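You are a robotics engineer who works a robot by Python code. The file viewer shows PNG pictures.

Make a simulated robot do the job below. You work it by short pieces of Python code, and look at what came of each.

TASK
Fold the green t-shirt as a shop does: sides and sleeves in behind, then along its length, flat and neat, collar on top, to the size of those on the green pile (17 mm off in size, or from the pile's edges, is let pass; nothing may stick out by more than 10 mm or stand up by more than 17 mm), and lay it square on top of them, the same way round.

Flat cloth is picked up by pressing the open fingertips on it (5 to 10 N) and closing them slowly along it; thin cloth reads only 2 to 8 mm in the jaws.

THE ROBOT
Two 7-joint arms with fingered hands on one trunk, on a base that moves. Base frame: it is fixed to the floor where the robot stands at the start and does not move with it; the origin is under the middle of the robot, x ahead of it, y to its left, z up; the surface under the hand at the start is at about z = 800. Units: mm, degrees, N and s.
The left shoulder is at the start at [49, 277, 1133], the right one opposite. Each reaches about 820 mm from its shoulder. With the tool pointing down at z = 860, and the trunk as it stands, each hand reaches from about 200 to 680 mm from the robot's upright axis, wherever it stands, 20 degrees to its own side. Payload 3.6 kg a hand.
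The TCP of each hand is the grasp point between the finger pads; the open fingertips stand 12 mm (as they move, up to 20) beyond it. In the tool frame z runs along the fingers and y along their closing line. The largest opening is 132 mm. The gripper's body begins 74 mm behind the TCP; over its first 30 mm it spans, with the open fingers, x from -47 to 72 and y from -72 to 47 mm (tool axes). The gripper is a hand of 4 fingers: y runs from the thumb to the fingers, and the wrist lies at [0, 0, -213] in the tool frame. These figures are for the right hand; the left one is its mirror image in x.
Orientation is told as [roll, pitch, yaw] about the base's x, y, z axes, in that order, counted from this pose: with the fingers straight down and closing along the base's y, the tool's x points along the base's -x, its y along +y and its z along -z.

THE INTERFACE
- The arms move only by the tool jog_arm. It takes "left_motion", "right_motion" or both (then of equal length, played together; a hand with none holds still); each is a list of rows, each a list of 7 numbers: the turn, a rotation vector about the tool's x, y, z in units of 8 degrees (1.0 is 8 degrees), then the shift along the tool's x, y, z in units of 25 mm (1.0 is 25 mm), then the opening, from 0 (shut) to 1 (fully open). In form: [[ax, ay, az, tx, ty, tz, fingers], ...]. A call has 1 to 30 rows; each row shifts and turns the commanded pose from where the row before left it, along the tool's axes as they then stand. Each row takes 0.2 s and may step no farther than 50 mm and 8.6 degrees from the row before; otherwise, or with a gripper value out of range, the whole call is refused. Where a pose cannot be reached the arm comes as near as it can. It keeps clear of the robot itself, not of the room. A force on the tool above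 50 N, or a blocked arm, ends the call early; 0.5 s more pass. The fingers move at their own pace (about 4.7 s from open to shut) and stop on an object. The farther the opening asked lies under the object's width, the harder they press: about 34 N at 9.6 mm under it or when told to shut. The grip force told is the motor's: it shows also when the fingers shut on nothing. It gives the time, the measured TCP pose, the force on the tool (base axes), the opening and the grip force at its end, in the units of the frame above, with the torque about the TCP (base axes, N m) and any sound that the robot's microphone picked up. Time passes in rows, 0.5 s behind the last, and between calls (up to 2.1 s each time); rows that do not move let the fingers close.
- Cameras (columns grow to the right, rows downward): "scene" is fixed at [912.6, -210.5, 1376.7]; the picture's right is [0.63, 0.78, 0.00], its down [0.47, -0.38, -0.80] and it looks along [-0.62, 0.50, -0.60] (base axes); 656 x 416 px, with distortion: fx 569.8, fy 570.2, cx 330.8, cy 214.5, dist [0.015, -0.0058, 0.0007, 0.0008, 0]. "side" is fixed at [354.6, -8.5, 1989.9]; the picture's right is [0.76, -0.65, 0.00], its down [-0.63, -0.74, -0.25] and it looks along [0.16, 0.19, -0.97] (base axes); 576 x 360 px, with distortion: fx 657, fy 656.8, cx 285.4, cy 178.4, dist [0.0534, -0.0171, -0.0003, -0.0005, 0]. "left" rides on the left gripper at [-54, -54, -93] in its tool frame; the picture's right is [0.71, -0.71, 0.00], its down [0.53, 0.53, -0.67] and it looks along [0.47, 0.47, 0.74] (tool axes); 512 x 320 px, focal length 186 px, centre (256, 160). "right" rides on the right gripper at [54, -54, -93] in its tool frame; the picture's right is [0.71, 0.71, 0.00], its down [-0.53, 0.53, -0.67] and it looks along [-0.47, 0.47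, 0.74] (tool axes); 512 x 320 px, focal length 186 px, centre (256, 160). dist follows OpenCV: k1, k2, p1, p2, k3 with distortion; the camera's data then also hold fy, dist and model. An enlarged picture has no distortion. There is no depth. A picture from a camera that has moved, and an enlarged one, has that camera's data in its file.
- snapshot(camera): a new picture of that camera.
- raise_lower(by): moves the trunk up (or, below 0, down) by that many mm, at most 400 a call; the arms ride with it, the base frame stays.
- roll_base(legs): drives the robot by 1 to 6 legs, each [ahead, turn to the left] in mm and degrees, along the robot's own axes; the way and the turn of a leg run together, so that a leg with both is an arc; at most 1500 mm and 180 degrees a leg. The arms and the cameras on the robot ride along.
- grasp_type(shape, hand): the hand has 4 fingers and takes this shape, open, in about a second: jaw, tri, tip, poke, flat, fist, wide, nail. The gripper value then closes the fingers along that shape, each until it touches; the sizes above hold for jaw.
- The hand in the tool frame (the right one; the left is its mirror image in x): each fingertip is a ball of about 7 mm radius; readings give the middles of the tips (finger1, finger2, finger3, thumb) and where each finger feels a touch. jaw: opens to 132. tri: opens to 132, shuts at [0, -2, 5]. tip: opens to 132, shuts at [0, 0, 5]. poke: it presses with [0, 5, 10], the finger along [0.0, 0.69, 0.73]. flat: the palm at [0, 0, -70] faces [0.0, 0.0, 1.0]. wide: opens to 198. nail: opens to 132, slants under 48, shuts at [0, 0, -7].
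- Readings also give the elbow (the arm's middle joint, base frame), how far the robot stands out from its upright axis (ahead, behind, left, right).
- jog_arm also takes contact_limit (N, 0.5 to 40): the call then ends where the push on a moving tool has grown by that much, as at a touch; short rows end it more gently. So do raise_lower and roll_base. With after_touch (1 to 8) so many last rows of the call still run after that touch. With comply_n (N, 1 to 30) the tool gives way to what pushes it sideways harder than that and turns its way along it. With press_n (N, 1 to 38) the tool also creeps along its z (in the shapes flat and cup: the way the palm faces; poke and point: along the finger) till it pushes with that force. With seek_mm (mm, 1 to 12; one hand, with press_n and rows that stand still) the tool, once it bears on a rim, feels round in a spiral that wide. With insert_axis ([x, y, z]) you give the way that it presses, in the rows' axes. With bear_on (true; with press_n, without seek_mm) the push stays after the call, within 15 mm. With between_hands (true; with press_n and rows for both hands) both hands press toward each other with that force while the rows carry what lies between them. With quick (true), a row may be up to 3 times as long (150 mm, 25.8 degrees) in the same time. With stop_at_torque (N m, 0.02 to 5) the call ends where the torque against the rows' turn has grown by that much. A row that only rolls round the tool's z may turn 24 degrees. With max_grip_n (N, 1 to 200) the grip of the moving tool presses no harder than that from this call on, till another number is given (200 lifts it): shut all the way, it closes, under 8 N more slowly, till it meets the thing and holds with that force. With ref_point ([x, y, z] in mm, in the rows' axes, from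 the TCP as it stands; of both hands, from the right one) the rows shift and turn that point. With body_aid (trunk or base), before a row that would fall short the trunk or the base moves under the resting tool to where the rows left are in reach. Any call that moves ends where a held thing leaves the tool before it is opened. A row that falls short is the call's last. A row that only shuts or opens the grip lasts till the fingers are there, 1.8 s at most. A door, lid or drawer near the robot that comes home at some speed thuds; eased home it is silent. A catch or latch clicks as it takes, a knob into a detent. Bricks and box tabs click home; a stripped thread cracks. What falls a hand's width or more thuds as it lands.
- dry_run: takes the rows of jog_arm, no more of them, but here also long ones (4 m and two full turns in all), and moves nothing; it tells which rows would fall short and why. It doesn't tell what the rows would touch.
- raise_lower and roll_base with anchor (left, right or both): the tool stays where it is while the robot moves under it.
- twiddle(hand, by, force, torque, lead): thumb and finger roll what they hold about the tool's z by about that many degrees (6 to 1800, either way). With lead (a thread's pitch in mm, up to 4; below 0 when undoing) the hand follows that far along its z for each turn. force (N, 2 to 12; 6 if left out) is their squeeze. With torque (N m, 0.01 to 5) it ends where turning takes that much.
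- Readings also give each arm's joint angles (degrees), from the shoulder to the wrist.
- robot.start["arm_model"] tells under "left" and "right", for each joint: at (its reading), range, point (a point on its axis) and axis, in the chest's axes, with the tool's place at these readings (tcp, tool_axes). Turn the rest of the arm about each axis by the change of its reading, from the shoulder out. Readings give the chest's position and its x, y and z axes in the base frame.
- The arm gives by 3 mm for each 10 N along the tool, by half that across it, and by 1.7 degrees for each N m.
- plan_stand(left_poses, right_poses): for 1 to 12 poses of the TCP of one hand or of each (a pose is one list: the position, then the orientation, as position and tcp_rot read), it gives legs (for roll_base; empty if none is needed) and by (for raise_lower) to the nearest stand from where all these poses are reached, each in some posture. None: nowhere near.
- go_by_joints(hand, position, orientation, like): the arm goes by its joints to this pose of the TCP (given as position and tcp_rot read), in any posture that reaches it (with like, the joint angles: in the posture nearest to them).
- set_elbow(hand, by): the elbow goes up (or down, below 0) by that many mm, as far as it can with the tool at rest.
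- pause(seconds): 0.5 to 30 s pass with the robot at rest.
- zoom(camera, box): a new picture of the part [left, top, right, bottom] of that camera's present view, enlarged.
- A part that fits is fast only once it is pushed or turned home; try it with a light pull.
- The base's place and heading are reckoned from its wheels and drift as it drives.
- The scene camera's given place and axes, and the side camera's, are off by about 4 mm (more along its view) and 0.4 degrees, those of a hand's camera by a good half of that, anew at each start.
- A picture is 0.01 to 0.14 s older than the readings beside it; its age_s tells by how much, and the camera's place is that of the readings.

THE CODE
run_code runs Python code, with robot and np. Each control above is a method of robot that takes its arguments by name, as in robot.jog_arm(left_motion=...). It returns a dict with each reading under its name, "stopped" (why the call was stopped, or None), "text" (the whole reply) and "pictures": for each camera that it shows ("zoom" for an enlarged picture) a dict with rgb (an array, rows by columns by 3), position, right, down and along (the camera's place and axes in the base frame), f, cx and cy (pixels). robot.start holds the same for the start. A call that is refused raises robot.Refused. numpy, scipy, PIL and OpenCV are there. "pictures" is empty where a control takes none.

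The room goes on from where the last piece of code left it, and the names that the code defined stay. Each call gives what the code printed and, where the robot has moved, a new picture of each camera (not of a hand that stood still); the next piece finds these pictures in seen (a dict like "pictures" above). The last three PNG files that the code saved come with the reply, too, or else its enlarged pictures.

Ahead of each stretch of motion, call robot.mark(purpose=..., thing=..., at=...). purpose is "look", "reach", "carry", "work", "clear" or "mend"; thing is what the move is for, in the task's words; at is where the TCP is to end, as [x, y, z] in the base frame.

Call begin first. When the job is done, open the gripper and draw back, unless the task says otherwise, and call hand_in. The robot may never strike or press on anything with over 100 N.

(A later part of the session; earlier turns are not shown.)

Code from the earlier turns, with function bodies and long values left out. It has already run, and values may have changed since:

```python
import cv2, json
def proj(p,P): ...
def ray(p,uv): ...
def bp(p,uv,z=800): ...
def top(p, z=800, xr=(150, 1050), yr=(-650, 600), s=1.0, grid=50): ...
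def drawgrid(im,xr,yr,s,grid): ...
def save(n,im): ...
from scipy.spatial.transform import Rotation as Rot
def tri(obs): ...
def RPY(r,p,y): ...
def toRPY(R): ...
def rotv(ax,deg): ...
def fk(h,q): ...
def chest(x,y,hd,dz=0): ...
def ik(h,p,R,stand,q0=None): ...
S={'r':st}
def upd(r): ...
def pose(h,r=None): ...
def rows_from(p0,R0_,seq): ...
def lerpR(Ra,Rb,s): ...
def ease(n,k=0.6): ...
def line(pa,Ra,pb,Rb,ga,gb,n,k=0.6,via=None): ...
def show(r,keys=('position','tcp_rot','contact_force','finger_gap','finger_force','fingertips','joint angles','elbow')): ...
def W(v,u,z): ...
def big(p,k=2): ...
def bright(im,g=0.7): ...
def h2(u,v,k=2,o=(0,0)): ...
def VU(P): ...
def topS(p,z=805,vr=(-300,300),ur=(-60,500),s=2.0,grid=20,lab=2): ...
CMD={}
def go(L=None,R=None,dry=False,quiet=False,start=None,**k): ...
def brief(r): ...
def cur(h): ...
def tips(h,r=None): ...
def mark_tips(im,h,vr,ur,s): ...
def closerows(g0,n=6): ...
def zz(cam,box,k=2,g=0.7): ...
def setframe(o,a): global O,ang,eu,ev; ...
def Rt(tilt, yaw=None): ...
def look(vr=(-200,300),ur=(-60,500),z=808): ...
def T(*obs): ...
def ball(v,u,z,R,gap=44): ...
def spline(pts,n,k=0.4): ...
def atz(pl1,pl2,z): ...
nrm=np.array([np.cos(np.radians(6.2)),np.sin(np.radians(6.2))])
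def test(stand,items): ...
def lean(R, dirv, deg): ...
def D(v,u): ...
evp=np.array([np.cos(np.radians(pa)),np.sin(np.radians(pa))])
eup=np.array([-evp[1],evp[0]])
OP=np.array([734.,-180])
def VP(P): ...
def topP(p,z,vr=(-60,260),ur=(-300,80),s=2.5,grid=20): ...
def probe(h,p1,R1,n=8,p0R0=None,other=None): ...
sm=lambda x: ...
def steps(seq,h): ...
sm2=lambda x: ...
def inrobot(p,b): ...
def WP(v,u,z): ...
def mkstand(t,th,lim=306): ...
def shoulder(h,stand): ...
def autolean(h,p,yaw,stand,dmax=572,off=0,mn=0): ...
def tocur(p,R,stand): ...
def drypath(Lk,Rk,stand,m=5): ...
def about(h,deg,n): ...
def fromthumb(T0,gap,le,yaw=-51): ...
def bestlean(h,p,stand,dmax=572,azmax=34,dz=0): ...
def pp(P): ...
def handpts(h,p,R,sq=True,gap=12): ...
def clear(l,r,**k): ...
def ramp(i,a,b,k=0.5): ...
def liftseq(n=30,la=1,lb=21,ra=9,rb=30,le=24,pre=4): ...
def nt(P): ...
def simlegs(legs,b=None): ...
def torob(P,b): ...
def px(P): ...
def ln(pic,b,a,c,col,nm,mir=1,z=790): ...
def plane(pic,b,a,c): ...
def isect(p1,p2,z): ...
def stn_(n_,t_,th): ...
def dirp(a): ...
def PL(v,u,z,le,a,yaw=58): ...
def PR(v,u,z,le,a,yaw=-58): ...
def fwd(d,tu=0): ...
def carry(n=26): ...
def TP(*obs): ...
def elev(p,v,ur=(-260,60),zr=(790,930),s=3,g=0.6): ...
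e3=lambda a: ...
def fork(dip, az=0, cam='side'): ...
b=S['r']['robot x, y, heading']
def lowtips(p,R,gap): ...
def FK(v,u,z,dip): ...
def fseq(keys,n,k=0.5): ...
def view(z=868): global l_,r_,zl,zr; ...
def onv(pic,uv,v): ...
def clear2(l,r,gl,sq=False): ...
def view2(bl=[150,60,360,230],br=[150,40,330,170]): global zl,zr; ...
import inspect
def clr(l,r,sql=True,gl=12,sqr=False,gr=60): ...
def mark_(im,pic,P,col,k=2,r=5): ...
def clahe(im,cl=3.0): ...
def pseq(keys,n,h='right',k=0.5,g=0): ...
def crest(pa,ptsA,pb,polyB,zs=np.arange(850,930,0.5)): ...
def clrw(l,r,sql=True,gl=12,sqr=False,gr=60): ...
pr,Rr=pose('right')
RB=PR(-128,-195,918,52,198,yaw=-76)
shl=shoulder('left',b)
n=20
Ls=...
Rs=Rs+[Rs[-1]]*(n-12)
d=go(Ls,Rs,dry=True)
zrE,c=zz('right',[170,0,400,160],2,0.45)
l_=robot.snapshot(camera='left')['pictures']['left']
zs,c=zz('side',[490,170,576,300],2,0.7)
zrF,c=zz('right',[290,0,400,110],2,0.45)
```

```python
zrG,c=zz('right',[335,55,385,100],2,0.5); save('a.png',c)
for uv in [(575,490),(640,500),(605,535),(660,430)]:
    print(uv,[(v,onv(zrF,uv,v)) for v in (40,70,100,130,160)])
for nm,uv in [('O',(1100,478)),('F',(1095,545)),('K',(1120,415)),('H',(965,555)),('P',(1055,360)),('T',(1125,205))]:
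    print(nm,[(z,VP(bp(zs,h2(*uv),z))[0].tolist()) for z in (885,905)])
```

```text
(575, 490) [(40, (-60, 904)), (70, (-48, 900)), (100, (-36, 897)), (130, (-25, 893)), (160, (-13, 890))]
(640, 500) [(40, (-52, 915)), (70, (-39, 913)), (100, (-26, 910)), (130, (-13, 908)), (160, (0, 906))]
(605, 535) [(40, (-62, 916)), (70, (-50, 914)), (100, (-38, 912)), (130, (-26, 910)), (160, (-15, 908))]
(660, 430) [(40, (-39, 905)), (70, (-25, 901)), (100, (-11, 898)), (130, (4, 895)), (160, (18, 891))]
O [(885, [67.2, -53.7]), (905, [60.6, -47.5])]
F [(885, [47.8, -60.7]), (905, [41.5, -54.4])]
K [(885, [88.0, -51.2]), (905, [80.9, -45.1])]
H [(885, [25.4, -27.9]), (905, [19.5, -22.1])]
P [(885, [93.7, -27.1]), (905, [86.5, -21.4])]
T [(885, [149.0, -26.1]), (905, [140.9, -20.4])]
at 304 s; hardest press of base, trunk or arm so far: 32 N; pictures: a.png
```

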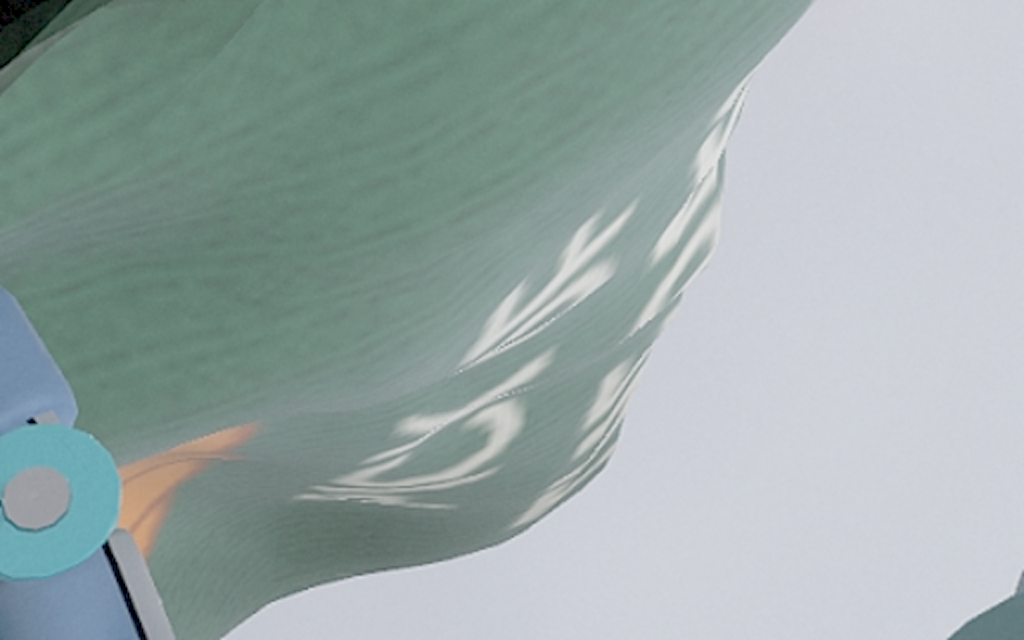

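```python
l_=robot.snapshot(camera='left')['pictures']['left']; save('a.png',topP(l_,872,(-50,190),(-250,-70),4,10))
zl,c=zz('left',[150,0,470,200],2,0.45); save('b.png',clahe(c,2))
zrH,c=zz('right',[225,70,315,150],2,0.45); save('c.png',elev(zrH,5,(-230,-120),(800,910),8,0.5))
```

```text
at 308 s; hardest press of base, trunk or arm so far: 32 N; pictures: a.png, b.png, c.png
```

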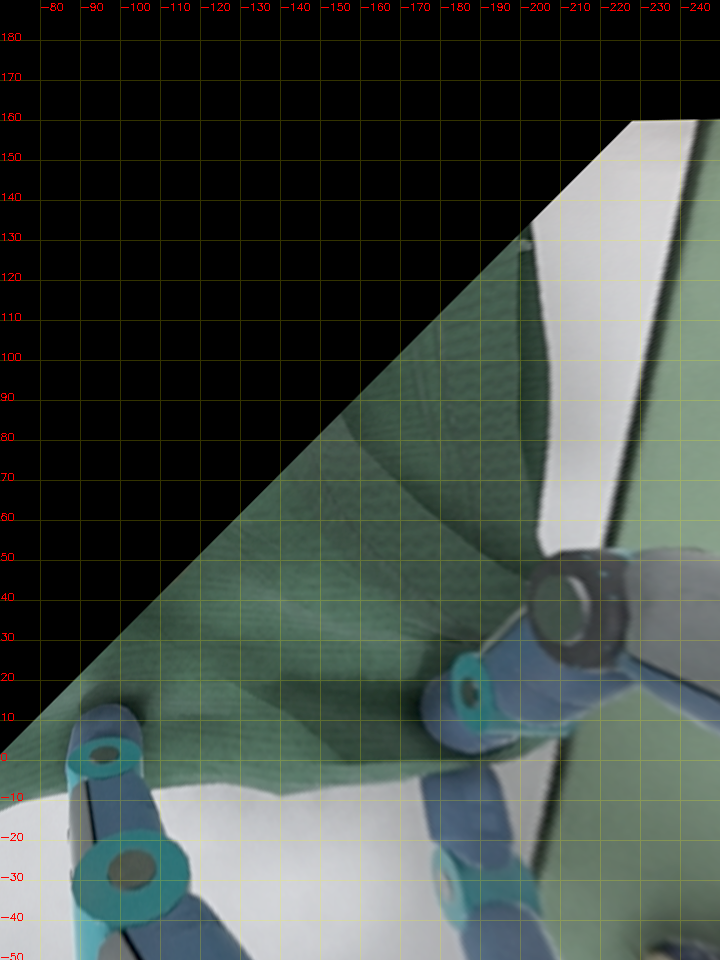

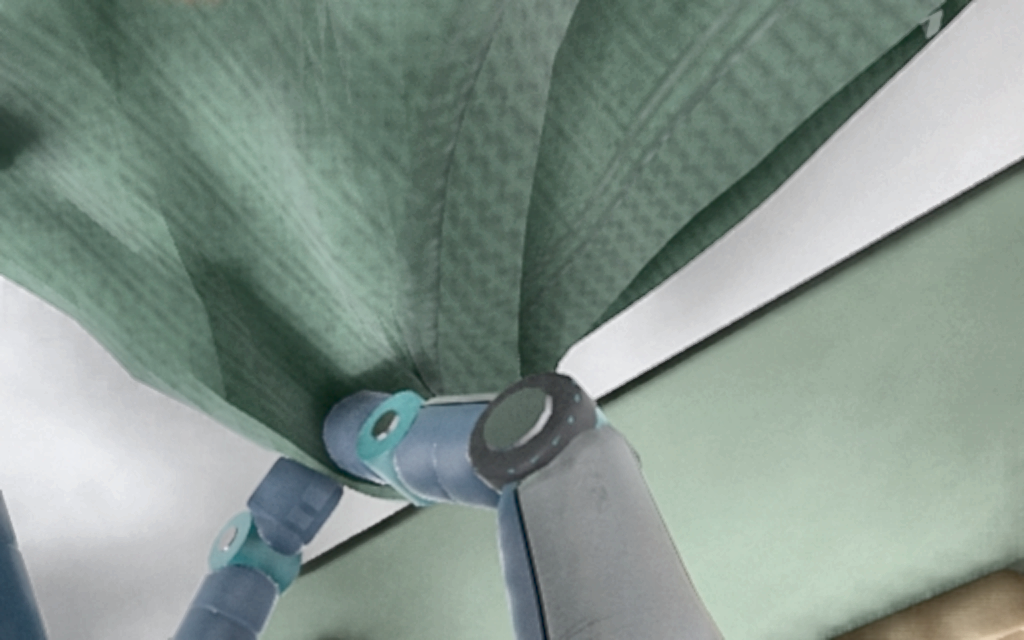

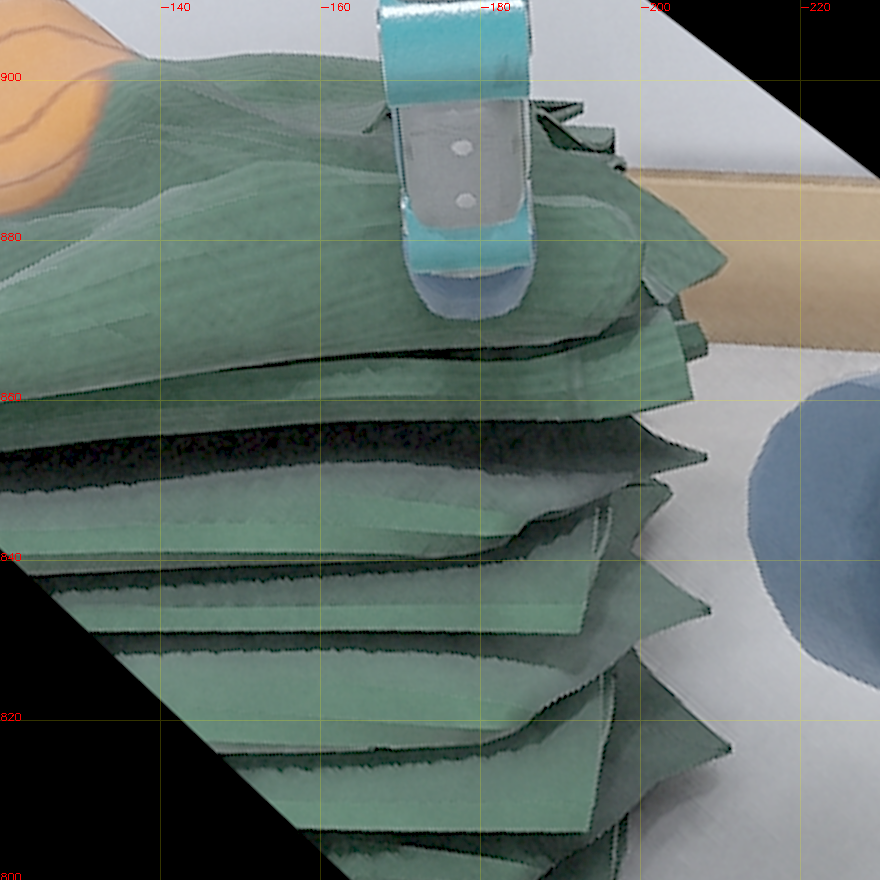

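```python
CMD['left']=CMD['right']=None
p0=PL(5,-180,887,8,150,yaw=90); p1=PL(5,-180,891,8,150,yaw=90)
Ls=[(p0[0],p0[1],0.0),(p0[0],p0[1],0.15),(p0[0],p0[1],0.18),(p1[0],p1[1],0.2)]+pseq([(5,-180,891,8,150,90,0.2),(10,-176,925,9,152,86,0.3),(55,-140,995,15,160,65,0.65),(102,-108,1032,20,165,45,1.0)],20,h='left')
print(steps(Ls,'left'),min(clr(l,pose('right'),sql=False,gl=l[2]*132,gr=26) for l in Ls))
d=go(Ls,None,dry=True); assert 'every row is in reach' in d['text']
robot.mark(purpose='clear',thing='near shoulder of the green t-shirt',at=[float(x) for x in Ls[-1][0]])
r=go(Ls,None)
view(875)
zrE,c=zz('right',[170,0,400,160],2,0.45)
save('c.png',elev(zrE,10,(-240,30),(800,940),3.8,0.5))
```

```text
(np.float64(3.4), np.float64(13.1)) 41.5
every row is in reach
left fingertips at the last pose, as now bent (base frame): [[899.0, -181.0, 1041.0], [862.0, -245.0, 1028.0], [838.0, -316.0, 1015.0], [874.0, -251.0, 1031.0]]
t 315.7 stopped None base [208.7, -423.8, 1.0] chest z 1114.1
left [867.0, -248.2, 1031.5] vu [ 306.9 -229.4] [-17.5, -10.0, 65.7] F [0.4, -0.3, -0.5] gap 132.0 grip 0.1 q [103.8, 35.3, -86.4, 54.4, -85.6, 76.8, 14.0]
right [677.8, -407.4, 918.2] vu [ 107.1 -375. ] [51.5, 2.9, -54.8] F [0.5, 0.1, 0.0] gap 25.4 grip 0.1 q [68.2, 36.1, -69.1, 120.1, 28.4, -68.8, 69.1]
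{'hardest press of base, trunk or arm so far': '32 N', 'stops so far': 1}
at 316 s; hardest press of base, trunk or arm so far: 32 N; pictures: scene, left, side, a.png, b.png, c.png
```

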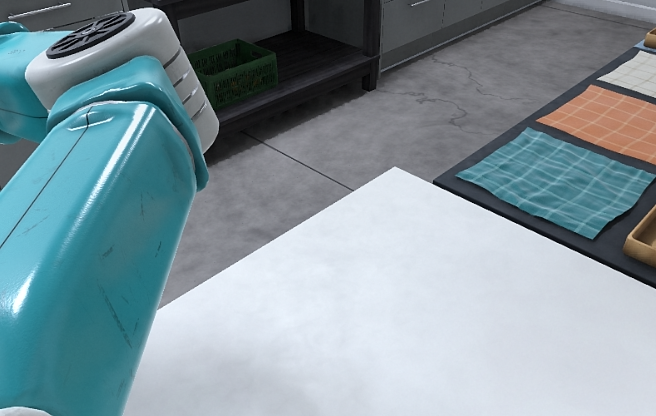

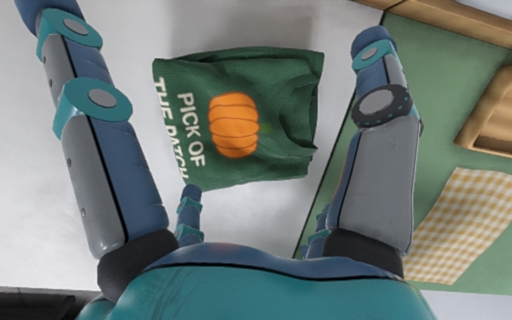

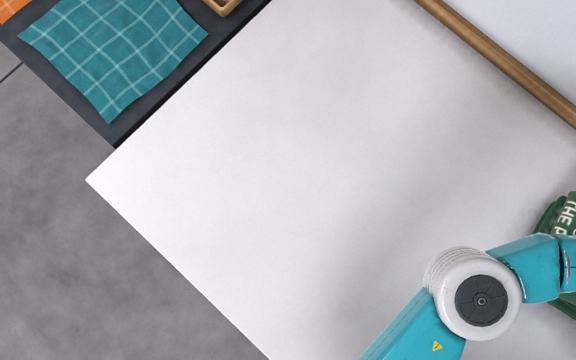

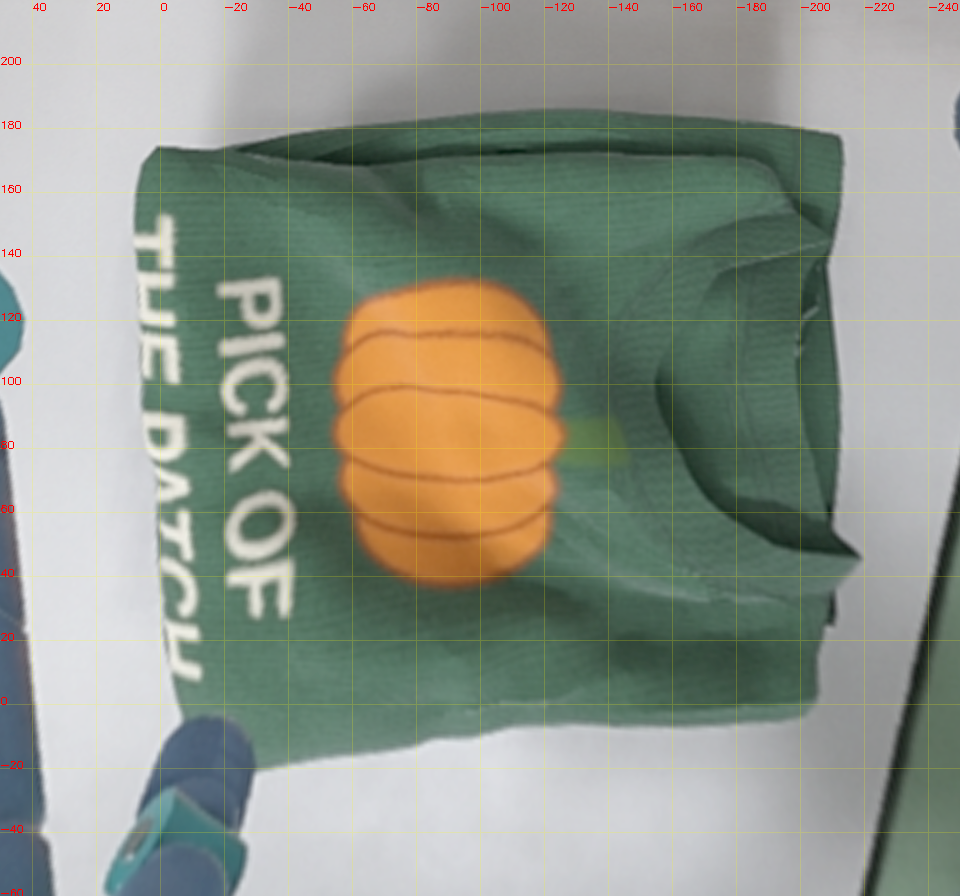

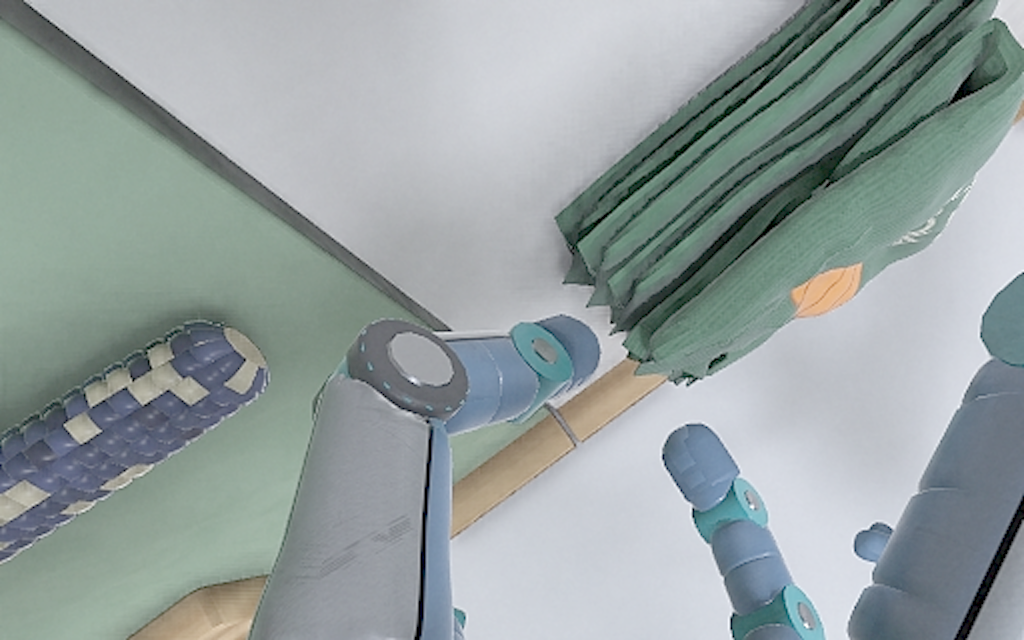

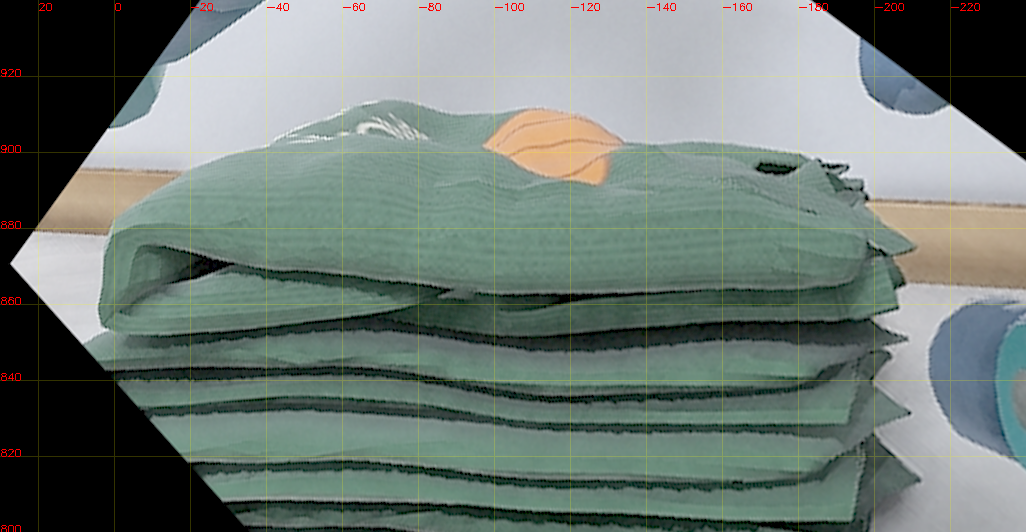

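```python
zlOV=zl
def rpy(R):
    return Rot.from_matrix(R@RPY(0,0,0).T).as_euler('xyz',degrees=True)
print(rpy(pose('left')[1]), S['r']['left_tcp_rot'])
for le in (0,15,30):
    P=PL(165,-178,878,le,170,yaw=90)
    try:
        d=robot.plan_stand(left_poses=[[*map(float,P[0]),*map(float,rpy(P[1]))]]); print(le,d['text'][:400])
    except Exception as e: print(le,e)
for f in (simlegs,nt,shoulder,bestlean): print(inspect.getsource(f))
print(OP,evp,eup)
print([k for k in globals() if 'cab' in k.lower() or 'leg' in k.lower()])
```

```text
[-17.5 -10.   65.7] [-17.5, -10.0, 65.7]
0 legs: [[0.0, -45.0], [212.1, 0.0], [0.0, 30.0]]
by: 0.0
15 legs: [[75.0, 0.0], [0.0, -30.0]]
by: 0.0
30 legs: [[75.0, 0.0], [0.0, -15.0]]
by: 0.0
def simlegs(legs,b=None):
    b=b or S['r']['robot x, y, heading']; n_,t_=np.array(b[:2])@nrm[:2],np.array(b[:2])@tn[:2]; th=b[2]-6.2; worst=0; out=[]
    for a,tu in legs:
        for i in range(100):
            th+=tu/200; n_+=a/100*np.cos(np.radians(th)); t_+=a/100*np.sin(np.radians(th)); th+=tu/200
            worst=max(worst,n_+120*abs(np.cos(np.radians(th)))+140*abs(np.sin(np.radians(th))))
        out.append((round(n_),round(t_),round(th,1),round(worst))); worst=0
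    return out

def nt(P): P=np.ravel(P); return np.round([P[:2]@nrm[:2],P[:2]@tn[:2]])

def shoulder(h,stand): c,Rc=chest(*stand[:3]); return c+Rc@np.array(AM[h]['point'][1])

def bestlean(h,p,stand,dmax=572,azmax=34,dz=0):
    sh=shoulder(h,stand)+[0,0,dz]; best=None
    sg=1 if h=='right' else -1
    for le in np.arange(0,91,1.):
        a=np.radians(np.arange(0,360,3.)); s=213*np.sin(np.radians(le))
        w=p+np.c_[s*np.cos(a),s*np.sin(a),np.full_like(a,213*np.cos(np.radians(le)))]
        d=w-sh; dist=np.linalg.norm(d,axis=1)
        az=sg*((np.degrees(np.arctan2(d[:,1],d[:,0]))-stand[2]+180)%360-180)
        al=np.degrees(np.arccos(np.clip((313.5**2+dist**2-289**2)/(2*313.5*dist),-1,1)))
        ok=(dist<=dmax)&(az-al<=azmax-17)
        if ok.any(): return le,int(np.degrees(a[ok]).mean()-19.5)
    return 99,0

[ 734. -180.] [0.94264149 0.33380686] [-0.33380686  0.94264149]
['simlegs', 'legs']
at 316 s; hardest press of base, trunk or arm so far: 32 N; pictures: scene, side
```

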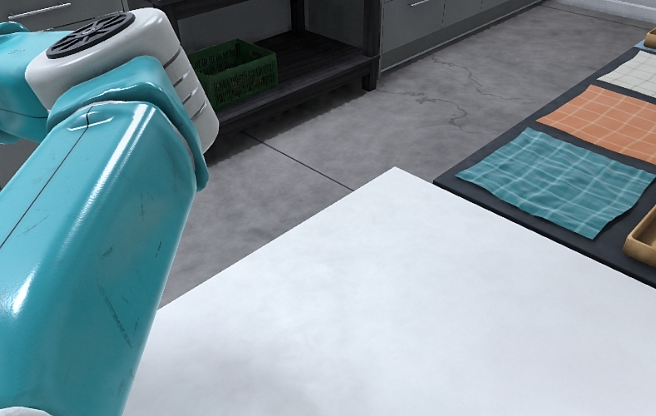

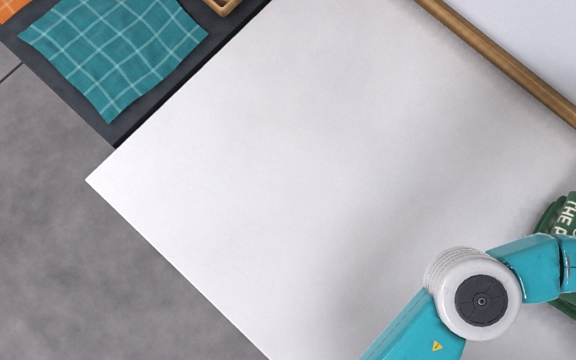

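```python
zc,c=zz('left',[245,35,345,135],2,0.5); save('a.png',clahe(c,2))
save('b.png',topP(zc,878,(90,200),(-235,-125),8,10))
zrH,c=zz('right',[235,95,305,150],2,0.45); save('c.png',clahe(elev(zrH,140,(-240,-120),(840,920),8,0.5),2))
```

```text
at 316 s; hardest press of base, trunk or arm so far: 32 N; pictures: a.png, b.png, c.png
```

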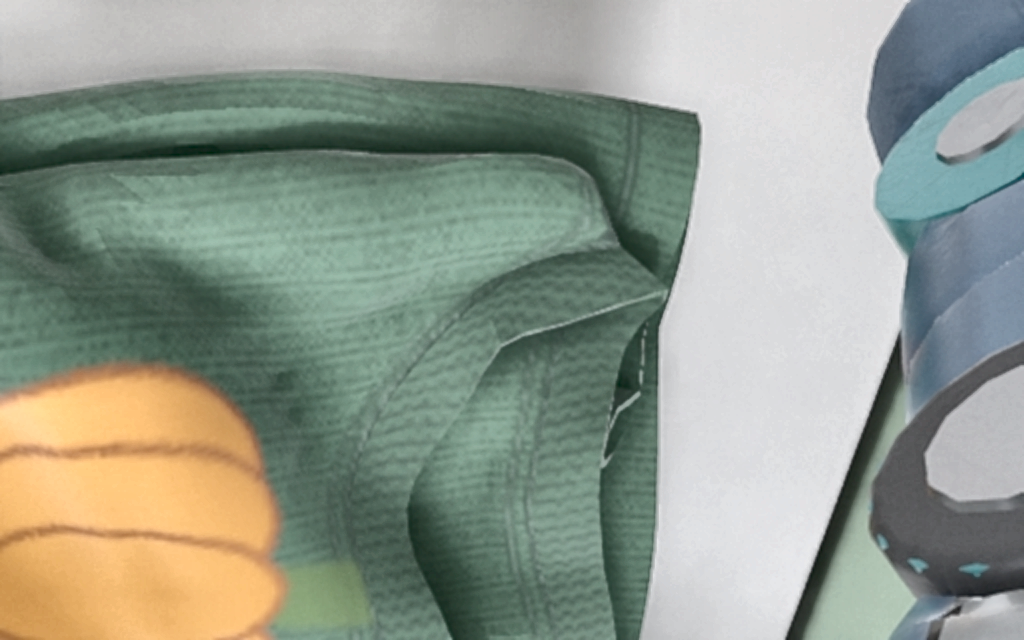

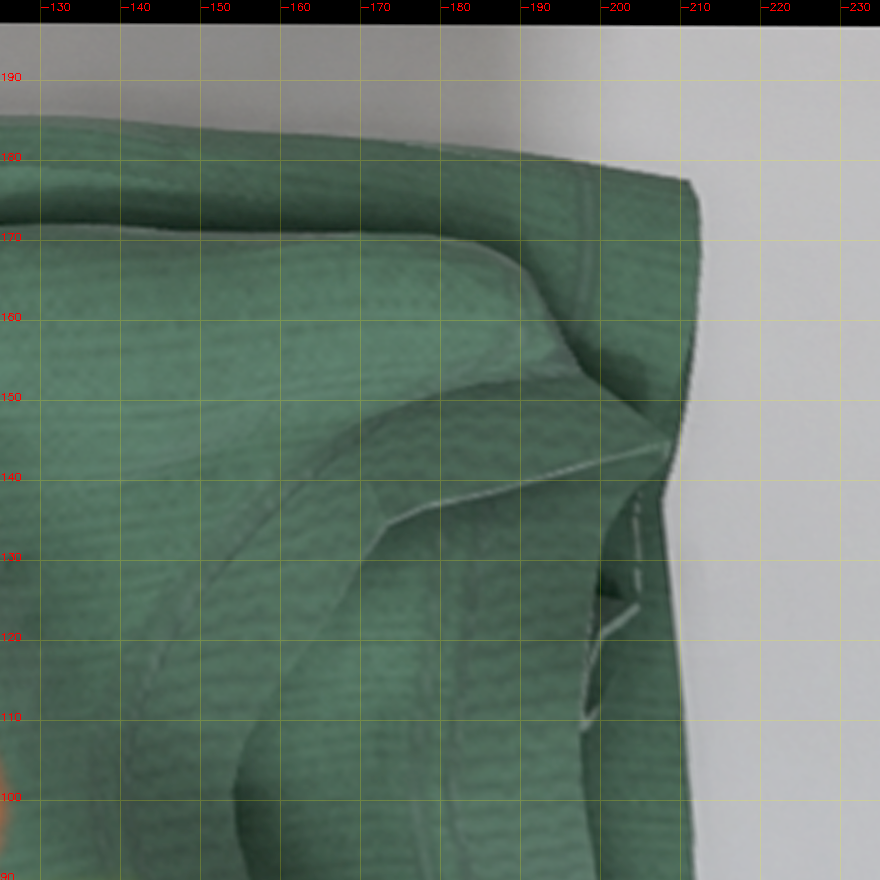

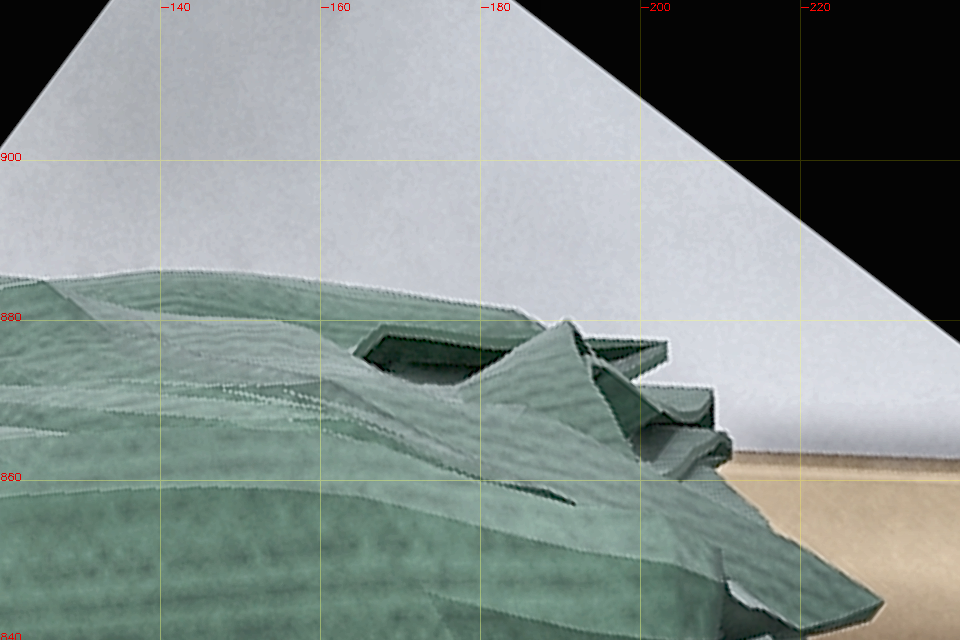

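```python
l_=robot.snapshot(camera='left')['pictures']['left']
im=np.ascontiguousarray(bright(big(l_,2),0.6))
def basepath(leg,n=10,piv=43):
    x,y,h=S['r']['robot x, y, heading']; out=[(x,y,h)]
    for i in range(n):
        dh=leg[1]/n; hm=np.radians(h+dh/2); a=leg[0]/n
        x+=a*np.cos(hm)+piv*np.radians(dh)*np.sin(hm); y+=a*np.sin(hm)-piv*np.radians(dh)*np.cos(hm); h+=dh; out.append((x,y,h))
    return out
bp0=np.array(S['r']['robot x, y, heading'])
for leg in ([-90,-45],[-80,-45]):
    for piv in (0,43):
        print(leg,piv,[(round(nt(np.r_[x,y,0])[0]+120*abs(np.cos(np.radians(h-6.2)))+140*abs(np.sin(np.radians(h-6.2))))) for x,y,h in basepath(leg,10,piv)],np.round(basepath(leg,10,piv)[-1]))
T=np.array(tips('right')); 
for x,y,h in basepath([-90,-45]):
    c_,s_=np.cos(np.radians(h-bp0[2])),np.sin(np.radians(h-bp0[2])); Rz=np.array([[c_,-s_],[s_,c_]])
    for t_ in T:
        q=np.r_[np.array([x,y])+Rz@(t_[:2]-bp0[:2]),800]; mark_(im,l_,q,(255,0,0),r=3)
print(q,nt(q))
save('a.png',im)
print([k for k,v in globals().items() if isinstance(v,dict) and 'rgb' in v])
```

```text
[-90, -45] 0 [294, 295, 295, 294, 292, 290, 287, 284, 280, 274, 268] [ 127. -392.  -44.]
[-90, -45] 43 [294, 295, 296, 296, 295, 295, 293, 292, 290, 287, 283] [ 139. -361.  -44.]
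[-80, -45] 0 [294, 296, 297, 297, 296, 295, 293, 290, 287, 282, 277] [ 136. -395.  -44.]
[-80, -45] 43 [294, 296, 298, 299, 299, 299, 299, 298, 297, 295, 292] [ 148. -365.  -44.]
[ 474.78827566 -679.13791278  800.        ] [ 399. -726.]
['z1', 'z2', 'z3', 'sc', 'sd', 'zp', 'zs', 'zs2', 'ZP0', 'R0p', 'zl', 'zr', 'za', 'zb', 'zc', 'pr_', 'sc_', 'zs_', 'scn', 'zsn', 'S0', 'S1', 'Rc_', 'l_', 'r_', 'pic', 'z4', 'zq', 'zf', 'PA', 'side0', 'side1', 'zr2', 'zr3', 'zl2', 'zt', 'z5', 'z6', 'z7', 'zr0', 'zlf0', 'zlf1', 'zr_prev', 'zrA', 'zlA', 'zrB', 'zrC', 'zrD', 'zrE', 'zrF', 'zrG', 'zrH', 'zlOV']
at 316 s; hardest press of base, trunk or arm so far: 32 N; pictures: a.png
```

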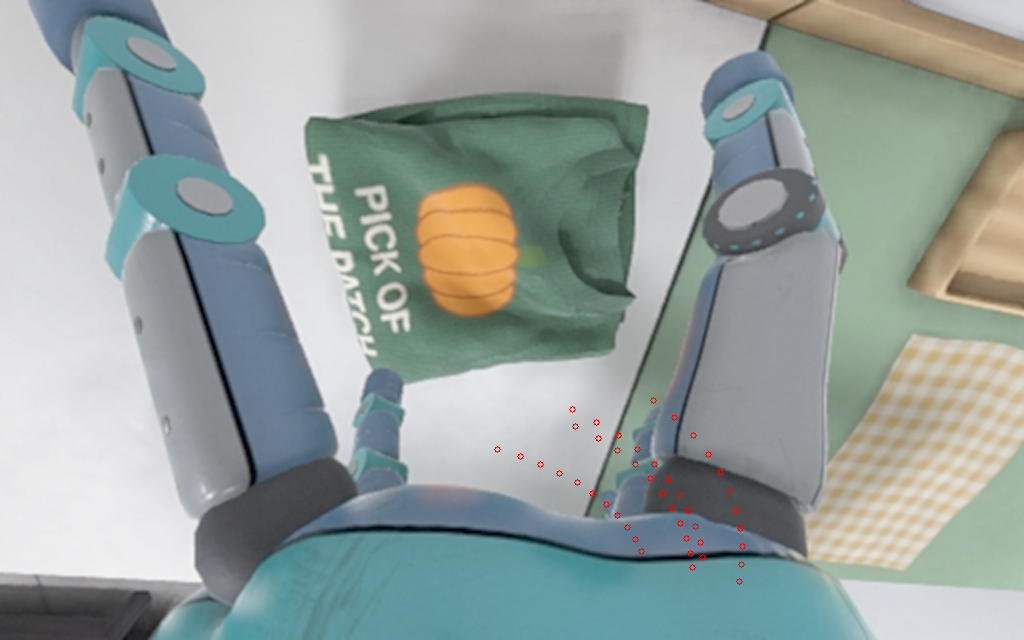

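```python
robot.mark(purpose='reach',thing='far shoulder of the green t-shirt',at=[float(x) for x in pose('left')[0]])
r=upd(robot.roll_base(legs=[[-85,-45]],anchor='left')); brief(r)
b=r['robot x, y, heading']; print(nt(np.r_[b[:2],0]),b[2]-6.2)
CMD['left']=CMD['right']=None
zl,_=zz('left',[130,10,380,220],2,0.55)
save('a.png',topP(zl,875,(-60,220),(-250,50),3.2,20))
```

```text
t 323.2 stopped None base [159.9, -363.4, -44.3] chest z 1114.3
left [867.9, -255.4, 1031.9] vu [ 307.3 -236.6] [-17.3, -9.8, 65.3] F [0.1, -0.7, -0.7] gap 132.0 grip 0.1 q [97.3, 104.6, -91.3, 102.1, -90.5, 80.5, 35.7]
right [471.5, -717.3, 918.2] vu [-120.3 -669.8] [51.7, 3.1, -100.2] F [0.5, -0.3, 0.3] gap 25.4 grip 0.0 q [65.5, 43.8, -67.9, 124.7, 29.5, -65.3, 67.5]
{'hardest press of base, trunk or arm so far': '32 N', 'stops so far': 1}
[ 120. -379.] -50.5
at 323 s; hardest press of base, trunk or arm so far: 32 N; pictures: scene, right, left, side, a.png
```

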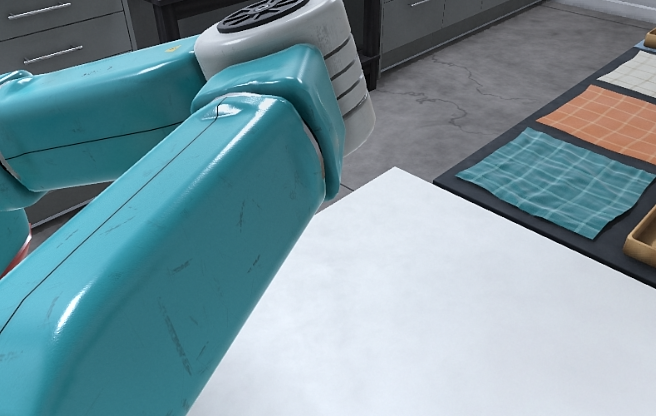

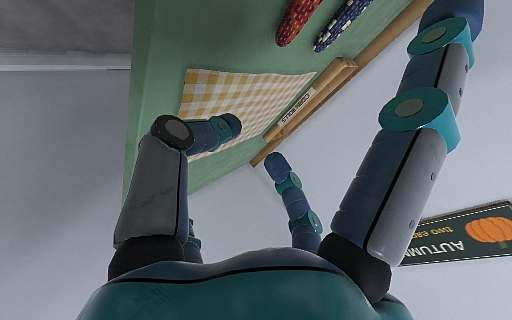

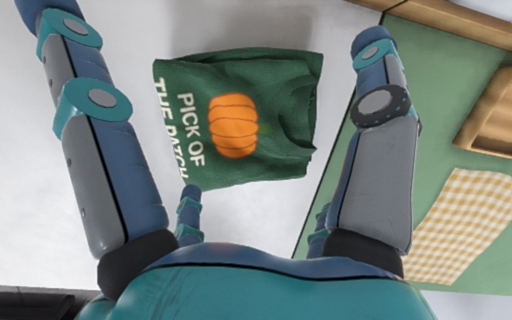

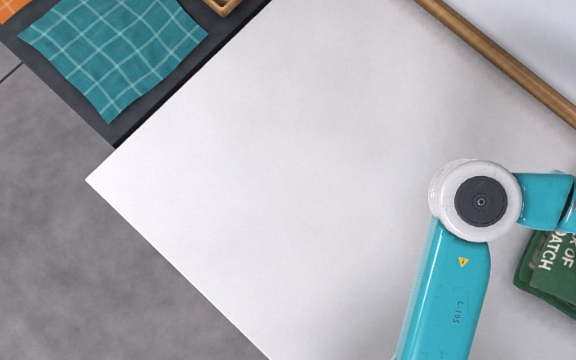

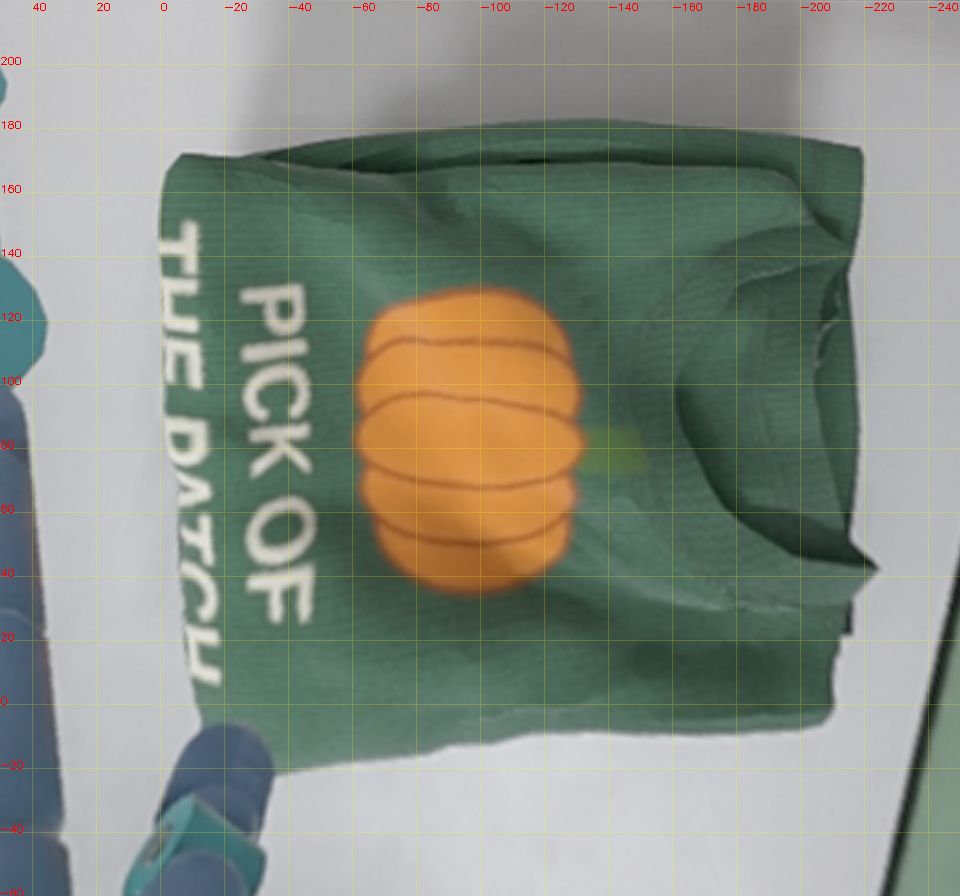

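```python
OP0,evp0,eup0=OP.copy(),evp.copy(),eup.copy()
A=topP(zlOV,885,(0,190),(-215,10),3,0); B=topP(zl,885,(0,190),(-215,10),3,0)
ga=cv2.cvtColor(A,cv2.COLOR_RGB2GRAY).astype(np.float32); gb=cv2.cvtColor(B,cv2.COLOR_RGB2GRAY).astype(np.float32)
W=np.array([[1,0,20],[0,1,9]],np.float32)
cc,W=cv2.findTransformECC(ga,gb,W,cv2.MOTION_EUCLIDEAN,(cv2.TERM_CRITERIA_EPS|cv2.TERM_CRITERIA_COUNT,200,1e-6),None,5); print(cc,W)
def pix(v,u): return np.array([(10-u)*3,(190-v)*3])
def unpix(p): return 190-p[1]/3,10-p[0]/3
def mapvu(v,u): return unpix(W@np.r_[pix(v,u),1])
o=WP(*mapvu(0,0),0)[:2]; e=WP(*mapvu(100,0),0)[:2]-o; e/=np.linalg.norm(e)
print(mapvu(0,0),mapvu(170,-200),np.degrees(np.arctan2(e[1],e[0])))
OP1,evp1,eup1=o,e,np.array([-e[1],e[0]])
def frame(k):
    global OP,evp,eup
    OP,evp,eup=[(OP0,evp0,eup0),(OP1,evp1,eup1)][k]
frame(0)
zs,c=zz('side',[480,200,576,330],2,0.7); save('a.png',c)
save('b.png',np.hstack([topP(zs,880,(-60,100),(-100,50),4,10),topP(zs,846,(-60,100),(-100,50),4,10)]))
frame(1)
save('c.png',topP(zl,875,(-60,220),(-250,50),3.2,20))
```

```text
0.9855517897062904 [[ 9.99942482e-01 -1.07247885e-02  2.30283585e+01]
 [ 1.07247885e-02  9.99942482e-01  4.15174103e+00]]
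(np.float64(-1.4802330496410434), np.float64(-5.637834480653206)) (np.float64(166.36503110205135), np.float64(-207.44954483459392)) 18.885503096703122
at 323 s; hardest press of base, trunk or arm so far: 32 N; pictures: a.png, b.png, c.png
```

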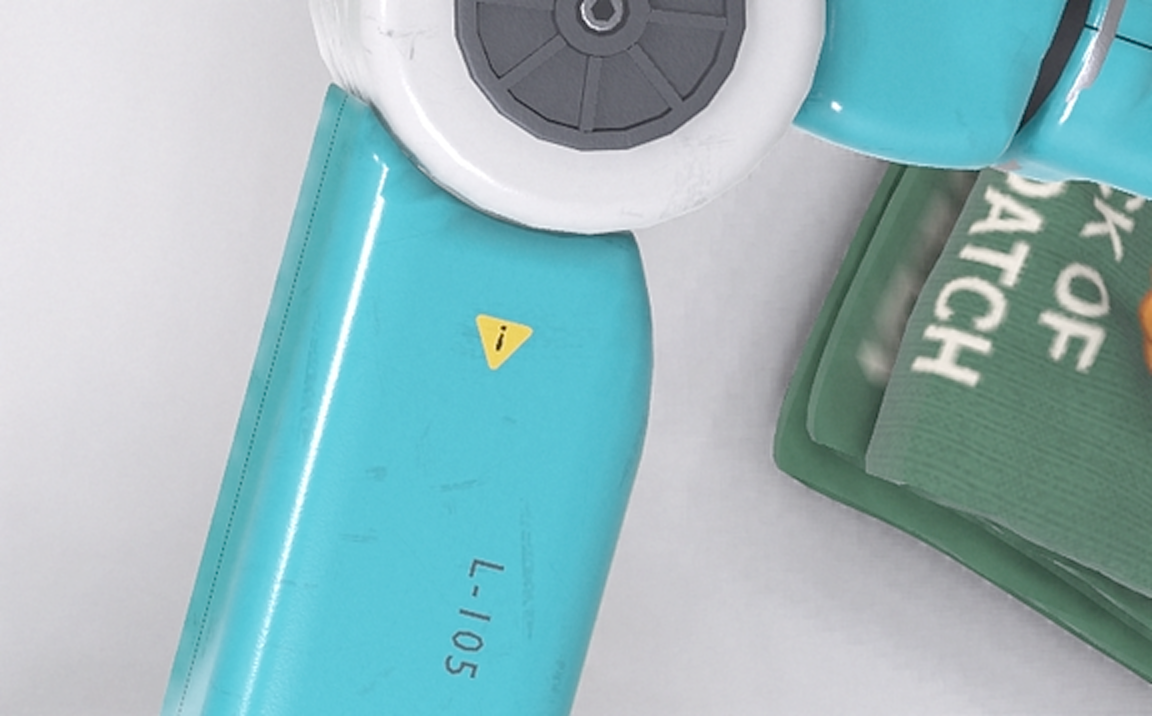

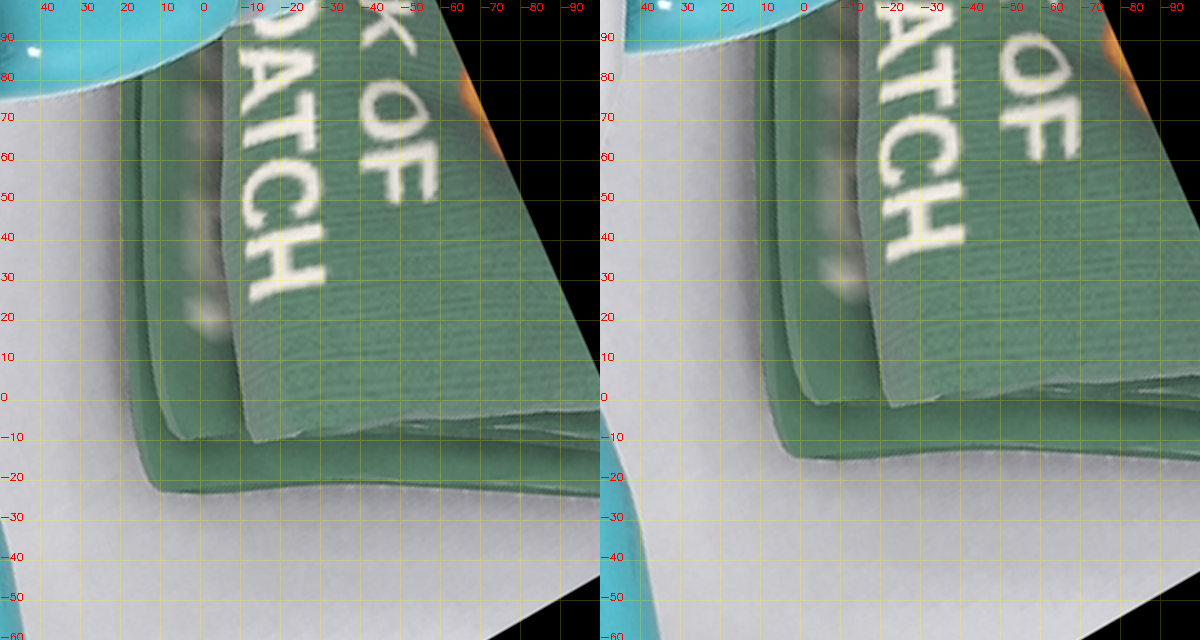

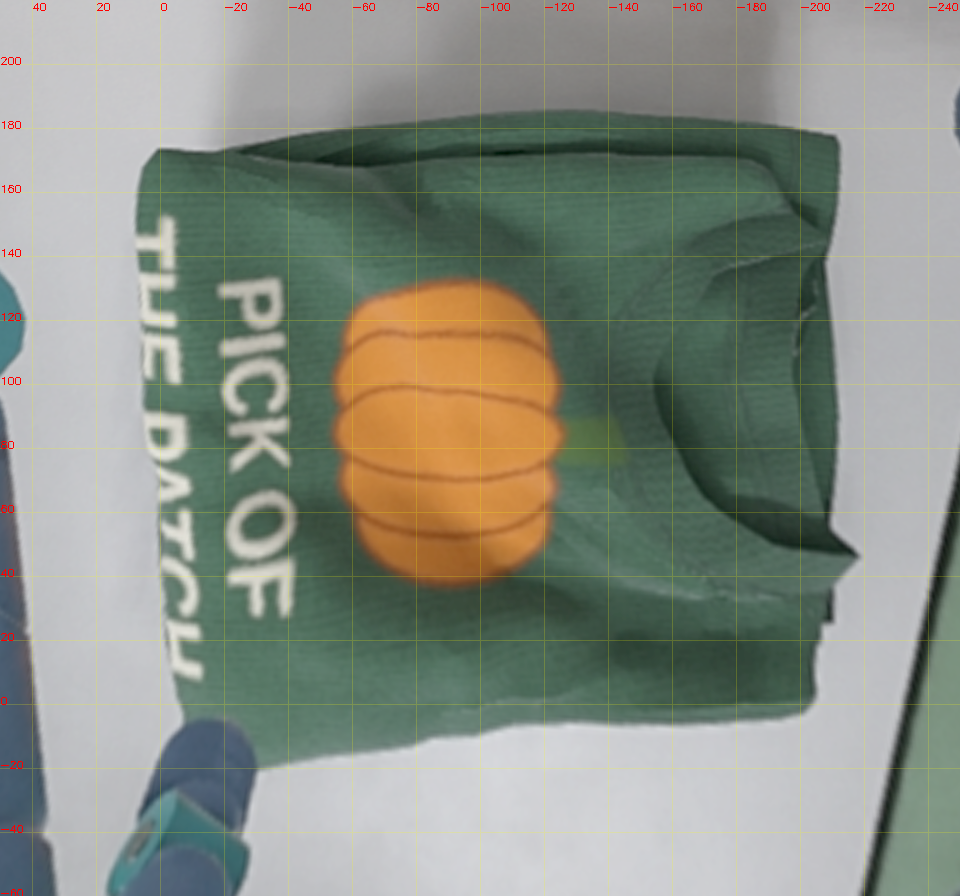

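```python
# wall strip in the overview
l_=robot.snapshot(camera='left')['pictures']['left']
for uv in [(352,0),(383,10),(440,26),(511,48)]:
    P=np.ravel(bp(l_,uv,800)); print(uv,VP(P),nt(P))
shl=shoulder('left',b); shr=shoulder('right',b); print(shl,shr)
P1=PL(205,-125,950,3,160,yaw=90); P2=PL(205,-125,866,3,160,yaw=90)
for P in (P1,P2):
    pts,rad=handpts('left',*P); print('max n',(pts[:,:2]@nrm[:2]+rad).max().round(), np.linalg.norm(P[0]-213*P[1][:,2]-shl).round())
def PRw(x,y,z,le,a,yaw): return (np.array([x,y,z],float),PR(0,0,0,le,a,yaw=yaw)[1])
RV=PRw(620,-492,912,54,214,-60)
w=RV[0]-213*RV[1][:,2]; print(np.linalg.norm(w-shr).round(), np.degrees(np.arctan2(*(w-shr)[1::-1]))-b[2])
cam=RV[0]+RV[1]@np.array([54,-54,-93]); print(VP(cam),cam)
for v,u,z in [(85,-100,890),(0,0,870),(175,-210,870),(0,-210,860),(175,0,880)]:
    d=RV[1].T@(WP(v,u,z)-cam); print((v,u), np.round([256+186*(d@[0.707,0.707,0])/(d@[-0.47,0.47,0.74]),160+186*(d@[-0.53,0.53,-0.67])/(d@[-0.47,0.47,0.74])]))
n=18
pl,Rl=pose('left'); pr,Rr=pose('right')
Ls=line(pl,Rl,*P1,1,1,n,via=WP(170,-115,1020)); Rs=line(pr,Rr,*RV,0.2,0.2,n,via=np.array([560,-620,950.]))
print(steps(Ls,'left'),steps(Rs,'right')); d=go(Ls,Rs,dry=True)
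```

```text
(352, 0) [[ 258.2 -279.5]] [1023. -480.]
(383, 10) [[ 246.2 -332.8]] [1023. -535.]
(440, 26) [[ 225.5 -438.4]] [1026. -642.]
(511, 48) [[ 193.1 -588.8]] [1028. -796.]
[ 390.51682451 -200.43385658 1133.569     ] [   4.35962996 -594.18092075 1143.93443   ]
max n 997.0 569.0
max n 997.0 571.0
524.0 40.360831453376285
[[-326.4 -264.1]] [ 511.0832152  -541.31803916  925.63323153]
(85, -100) [303. 123.]
(0, 0) [350.  69.]
(175, -210) [258. 151.]
(0, -210) [257. 132.]
(175, 0) [320. 109.]
(np.float64(3.6), np.float64(9.8)) (np.float64(4.5), np.float64(20.1))
every row is in reach
left fingertips at the last pose, as now bent (base frame): [[937.0, -148.0, 956.0], [901.0, -262.0, 940.0], [999.0, -323.0, 956.0], [1038.0, -214.0, 948.0]]
right fingertips at the last pose, as now bent (base frame): [[541.0, -438.0, 922.0], [631.0, -480.0, 925.0], [689.0, -554.0, 911.0], [615.0, -498.0, 893.0]]
at 323 s; hardest press of base, trunk or arm so far: 32 N; pictures: scene, side
```

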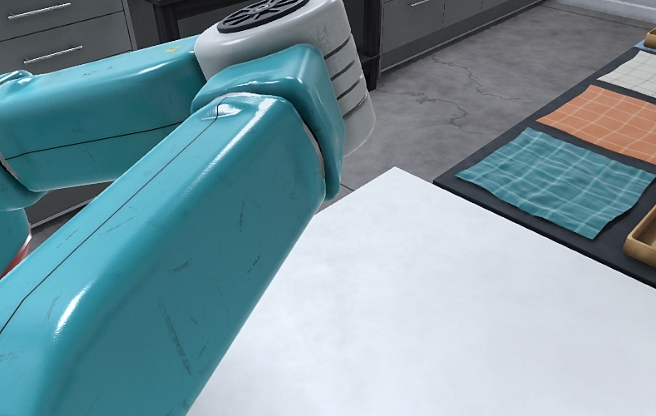

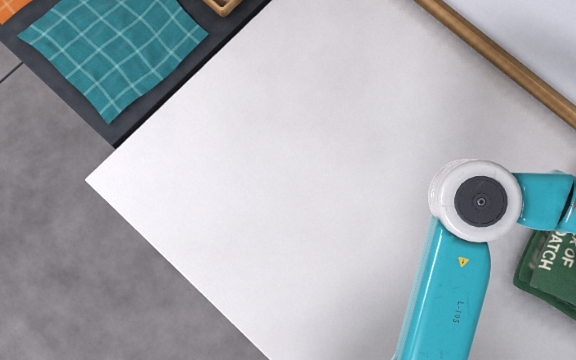

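```python
zlOV1=zl
robot.mark(purpose='reach',thing='overhanging far edge of the green t-shirt',at=[float(x) for x in P1[0]])
r=upd(robot.grasp_type(shape='poke',hand='left')); print(r['left_fingertips'],r['left_finger_gap'],r['left_position'])
l_=robot.snapshot(camera='left')['pictures']['left']; save('a.png',bright(big(l_,2),0.6))
```

```text
[[-17.7, -0.1, -26.4], [0.3, 17.7, -24.3], [17.9, -0.1, -25.5], [0.0, 0.4, 5.4]] 0.0 [868.0, -255.1, 1031.5]
at 325 s; hardest press of base, trunk or arm so far: 32 N; pictures: scene, left, side, a.png
```

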